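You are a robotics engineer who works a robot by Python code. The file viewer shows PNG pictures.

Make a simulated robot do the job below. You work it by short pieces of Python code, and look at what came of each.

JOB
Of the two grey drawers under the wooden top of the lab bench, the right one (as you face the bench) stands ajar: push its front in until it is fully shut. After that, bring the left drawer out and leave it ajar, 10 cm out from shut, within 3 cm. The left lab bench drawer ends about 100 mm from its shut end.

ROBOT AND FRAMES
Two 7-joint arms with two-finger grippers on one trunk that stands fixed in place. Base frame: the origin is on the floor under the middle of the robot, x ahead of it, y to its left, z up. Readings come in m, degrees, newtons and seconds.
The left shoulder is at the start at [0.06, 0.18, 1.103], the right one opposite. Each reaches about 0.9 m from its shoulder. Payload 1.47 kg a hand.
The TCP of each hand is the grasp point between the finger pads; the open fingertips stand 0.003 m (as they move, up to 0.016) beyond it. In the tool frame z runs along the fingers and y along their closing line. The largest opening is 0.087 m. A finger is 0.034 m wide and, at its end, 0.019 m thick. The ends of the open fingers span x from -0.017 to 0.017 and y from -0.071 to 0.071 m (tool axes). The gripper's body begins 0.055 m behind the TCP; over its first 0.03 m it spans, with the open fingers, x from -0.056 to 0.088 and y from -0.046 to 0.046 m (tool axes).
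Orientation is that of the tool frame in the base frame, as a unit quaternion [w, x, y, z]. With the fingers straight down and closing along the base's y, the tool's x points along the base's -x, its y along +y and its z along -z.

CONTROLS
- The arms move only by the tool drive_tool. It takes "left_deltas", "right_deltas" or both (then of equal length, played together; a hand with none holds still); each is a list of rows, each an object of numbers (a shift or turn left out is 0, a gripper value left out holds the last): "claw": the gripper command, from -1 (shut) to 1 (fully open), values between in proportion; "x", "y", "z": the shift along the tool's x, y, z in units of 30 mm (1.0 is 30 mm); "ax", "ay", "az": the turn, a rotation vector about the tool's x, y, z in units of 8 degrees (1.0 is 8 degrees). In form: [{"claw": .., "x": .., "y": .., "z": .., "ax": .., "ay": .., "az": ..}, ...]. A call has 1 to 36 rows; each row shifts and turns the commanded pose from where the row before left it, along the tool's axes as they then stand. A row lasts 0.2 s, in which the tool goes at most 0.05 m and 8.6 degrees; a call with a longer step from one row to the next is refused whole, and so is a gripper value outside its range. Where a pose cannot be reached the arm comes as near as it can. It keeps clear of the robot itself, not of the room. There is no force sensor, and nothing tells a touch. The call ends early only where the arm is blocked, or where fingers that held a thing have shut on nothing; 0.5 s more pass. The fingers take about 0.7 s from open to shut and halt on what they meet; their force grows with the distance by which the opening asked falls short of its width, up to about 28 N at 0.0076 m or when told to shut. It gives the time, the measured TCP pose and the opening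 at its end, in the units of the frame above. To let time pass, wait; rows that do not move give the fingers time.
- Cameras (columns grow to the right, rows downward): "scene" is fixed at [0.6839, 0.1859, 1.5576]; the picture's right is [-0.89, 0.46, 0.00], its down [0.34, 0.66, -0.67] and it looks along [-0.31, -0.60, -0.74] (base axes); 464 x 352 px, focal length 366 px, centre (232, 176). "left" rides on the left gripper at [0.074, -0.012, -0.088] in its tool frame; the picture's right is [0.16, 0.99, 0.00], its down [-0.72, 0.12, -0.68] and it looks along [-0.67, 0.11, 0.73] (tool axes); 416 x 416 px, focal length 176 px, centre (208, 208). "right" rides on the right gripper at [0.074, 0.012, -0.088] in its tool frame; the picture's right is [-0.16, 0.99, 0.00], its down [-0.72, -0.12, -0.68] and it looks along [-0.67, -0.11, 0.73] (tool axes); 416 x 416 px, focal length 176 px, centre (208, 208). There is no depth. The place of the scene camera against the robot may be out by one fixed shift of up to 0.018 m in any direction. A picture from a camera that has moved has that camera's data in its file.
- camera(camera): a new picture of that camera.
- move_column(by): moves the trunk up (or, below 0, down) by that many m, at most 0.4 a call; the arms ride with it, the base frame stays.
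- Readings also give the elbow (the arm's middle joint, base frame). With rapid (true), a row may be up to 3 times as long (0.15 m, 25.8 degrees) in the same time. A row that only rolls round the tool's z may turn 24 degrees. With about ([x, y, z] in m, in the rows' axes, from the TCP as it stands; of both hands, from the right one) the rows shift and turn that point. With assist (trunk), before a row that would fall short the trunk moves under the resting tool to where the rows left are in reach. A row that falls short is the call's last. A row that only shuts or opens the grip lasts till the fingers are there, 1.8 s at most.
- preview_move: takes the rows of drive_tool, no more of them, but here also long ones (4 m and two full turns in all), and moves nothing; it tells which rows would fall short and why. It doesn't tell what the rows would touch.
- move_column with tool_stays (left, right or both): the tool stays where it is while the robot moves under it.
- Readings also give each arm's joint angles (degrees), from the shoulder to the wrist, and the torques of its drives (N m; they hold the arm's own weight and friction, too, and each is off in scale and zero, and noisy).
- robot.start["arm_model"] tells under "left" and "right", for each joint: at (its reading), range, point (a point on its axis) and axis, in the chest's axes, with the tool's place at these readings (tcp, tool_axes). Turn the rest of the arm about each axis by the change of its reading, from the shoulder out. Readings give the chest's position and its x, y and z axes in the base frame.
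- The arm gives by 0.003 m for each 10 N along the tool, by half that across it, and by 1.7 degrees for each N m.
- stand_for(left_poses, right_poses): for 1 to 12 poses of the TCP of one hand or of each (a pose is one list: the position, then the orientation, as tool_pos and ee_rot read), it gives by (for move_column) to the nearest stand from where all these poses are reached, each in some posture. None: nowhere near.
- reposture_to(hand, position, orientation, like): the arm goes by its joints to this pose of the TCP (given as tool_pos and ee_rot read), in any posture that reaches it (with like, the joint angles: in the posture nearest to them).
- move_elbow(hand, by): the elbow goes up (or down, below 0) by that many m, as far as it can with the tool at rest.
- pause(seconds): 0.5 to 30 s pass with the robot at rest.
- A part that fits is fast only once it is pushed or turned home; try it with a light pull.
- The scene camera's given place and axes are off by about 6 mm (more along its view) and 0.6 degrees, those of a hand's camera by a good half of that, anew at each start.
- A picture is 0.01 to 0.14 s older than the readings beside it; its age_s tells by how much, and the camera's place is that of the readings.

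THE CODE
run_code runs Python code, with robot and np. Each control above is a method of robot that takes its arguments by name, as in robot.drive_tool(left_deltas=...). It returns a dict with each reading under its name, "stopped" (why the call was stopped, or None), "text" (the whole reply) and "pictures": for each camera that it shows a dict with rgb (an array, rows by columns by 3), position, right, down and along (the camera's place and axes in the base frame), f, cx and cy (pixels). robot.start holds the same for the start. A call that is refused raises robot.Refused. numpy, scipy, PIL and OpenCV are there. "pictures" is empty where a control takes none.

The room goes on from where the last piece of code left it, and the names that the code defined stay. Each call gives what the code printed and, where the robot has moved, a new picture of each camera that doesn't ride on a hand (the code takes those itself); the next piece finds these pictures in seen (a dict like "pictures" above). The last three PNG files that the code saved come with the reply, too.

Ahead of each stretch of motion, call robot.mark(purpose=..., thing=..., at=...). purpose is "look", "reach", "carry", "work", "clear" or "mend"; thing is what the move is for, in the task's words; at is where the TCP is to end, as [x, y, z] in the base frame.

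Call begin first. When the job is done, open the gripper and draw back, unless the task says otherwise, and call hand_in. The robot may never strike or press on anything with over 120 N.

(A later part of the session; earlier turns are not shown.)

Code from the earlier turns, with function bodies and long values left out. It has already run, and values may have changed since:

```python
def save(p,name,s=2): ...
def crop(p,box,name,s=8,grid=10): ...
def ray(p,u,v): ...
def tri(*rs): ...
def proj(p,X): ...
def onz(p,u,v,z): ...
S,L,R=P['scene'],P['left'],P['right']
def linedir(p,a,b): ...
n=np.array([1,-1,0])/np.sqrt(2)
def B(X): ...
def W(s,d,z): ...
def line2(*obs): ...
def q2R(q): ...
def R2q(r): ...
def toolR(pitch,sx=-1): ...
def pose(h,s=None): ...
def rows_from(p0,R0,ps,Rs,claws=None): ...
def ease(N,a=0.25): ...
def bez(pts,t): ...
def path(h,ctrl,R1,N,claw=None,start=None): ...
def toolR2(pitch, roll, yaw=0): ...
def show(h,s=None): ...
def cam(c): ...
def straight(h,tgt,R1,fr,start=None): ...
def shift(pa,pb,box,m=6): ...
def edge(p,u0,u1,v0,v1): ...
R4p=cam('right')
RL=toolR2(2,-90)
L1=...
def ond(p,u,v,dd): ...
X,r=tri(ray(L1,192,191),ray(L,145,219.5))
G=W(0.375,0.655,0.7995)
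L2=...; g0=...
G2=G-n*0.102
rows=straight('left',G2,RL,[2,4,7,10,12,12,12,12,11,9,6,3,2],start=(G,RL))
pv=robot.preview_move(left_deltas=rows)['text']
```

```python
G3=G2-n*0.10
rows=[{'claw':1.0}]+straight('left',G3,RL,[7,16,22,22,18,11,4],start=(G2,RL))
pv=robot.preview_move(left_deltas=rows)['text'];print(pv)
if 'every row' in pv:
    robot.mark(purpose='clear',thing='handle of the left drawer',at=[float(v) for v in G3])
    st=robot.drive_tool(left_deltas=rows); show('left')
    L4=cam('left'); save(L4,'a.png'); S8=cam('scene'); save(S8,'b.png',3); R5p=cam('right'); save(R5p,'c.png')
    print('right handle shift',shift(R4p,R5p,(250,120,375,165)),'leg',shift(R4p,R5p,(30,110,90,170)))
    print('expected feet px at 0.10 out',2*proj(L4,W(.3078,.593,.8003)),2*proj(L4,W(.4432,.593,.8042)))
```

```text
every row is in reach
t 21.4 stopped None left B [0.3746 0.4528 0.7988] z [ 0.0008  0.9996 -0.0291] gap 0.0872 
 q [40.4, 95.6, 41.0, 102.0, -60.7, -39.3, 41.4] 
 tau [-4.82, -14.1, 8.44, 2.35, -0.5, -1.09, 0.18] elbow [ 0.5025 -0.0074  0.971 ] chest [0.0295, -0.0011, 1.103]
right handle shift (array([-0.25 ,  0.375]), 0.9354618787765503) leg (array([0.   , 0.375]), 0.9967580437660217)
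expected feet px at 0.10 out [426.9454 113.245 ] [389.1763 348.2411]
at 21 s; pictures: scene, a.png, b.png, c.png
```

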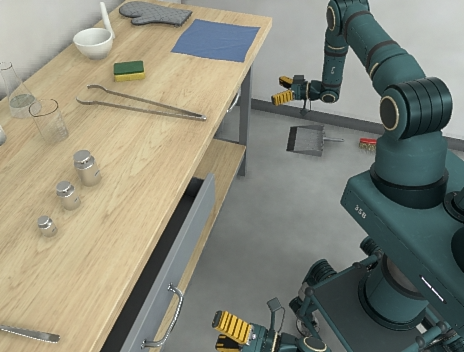

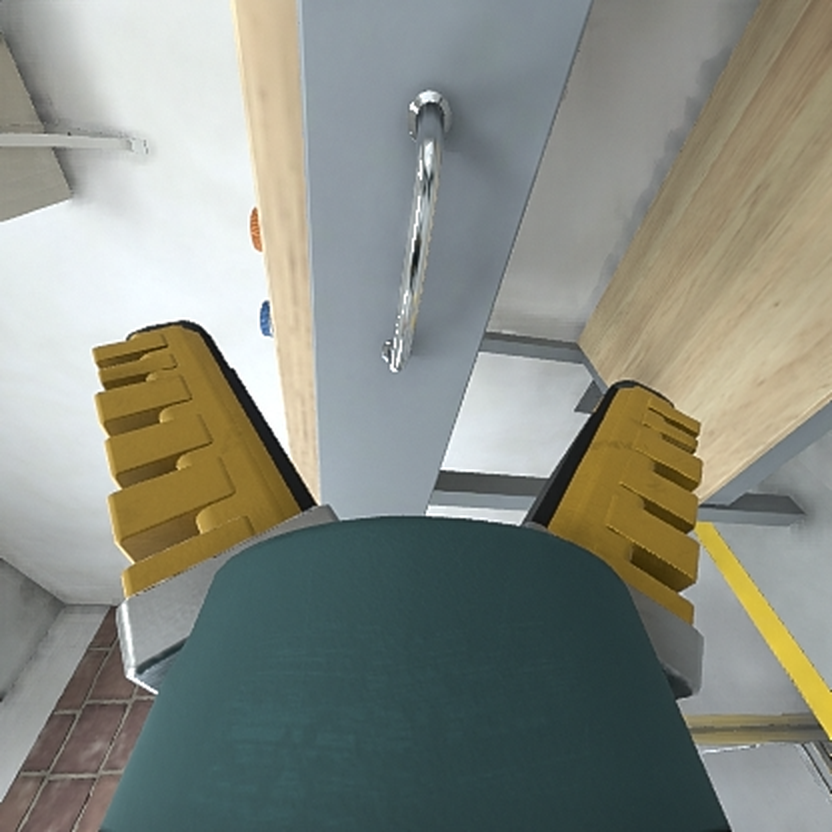

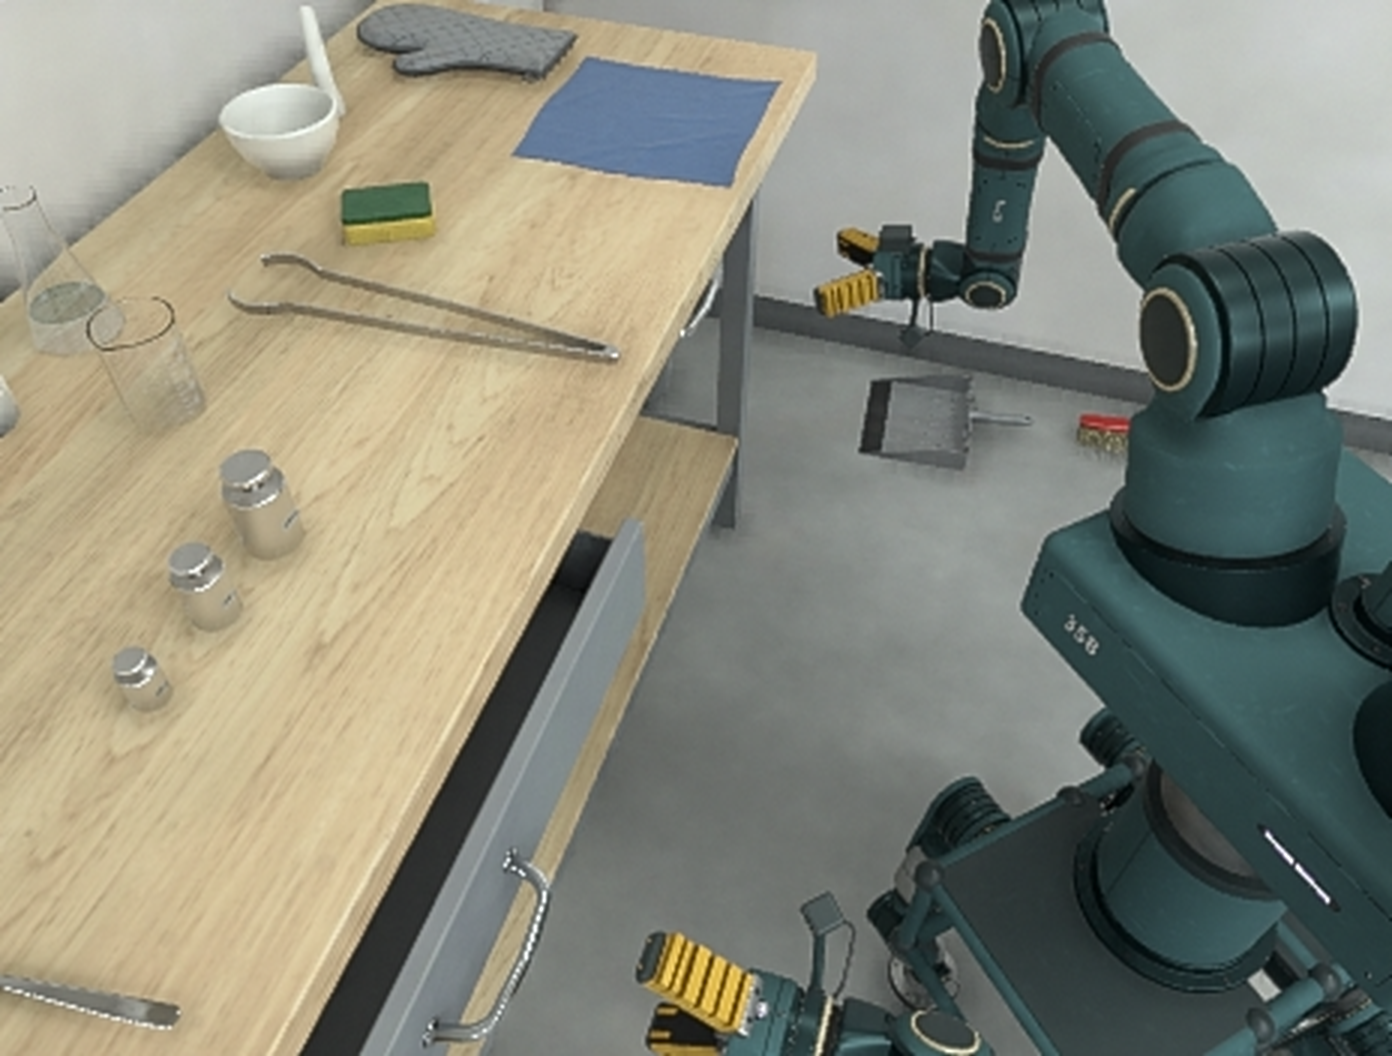

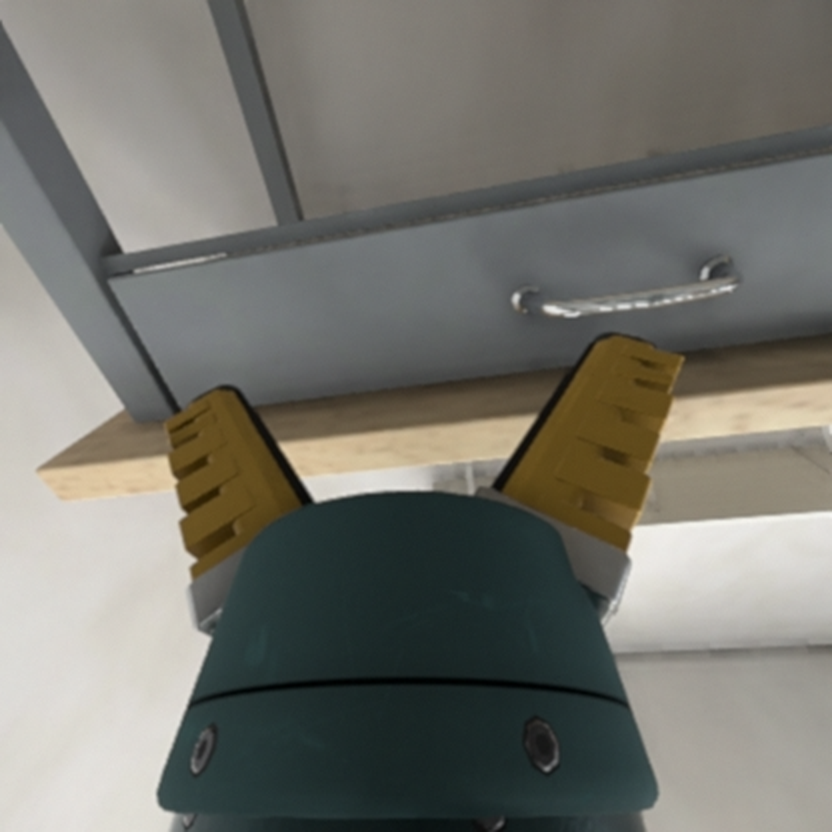

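Request:
hand_in()

```text
Handed in.
```

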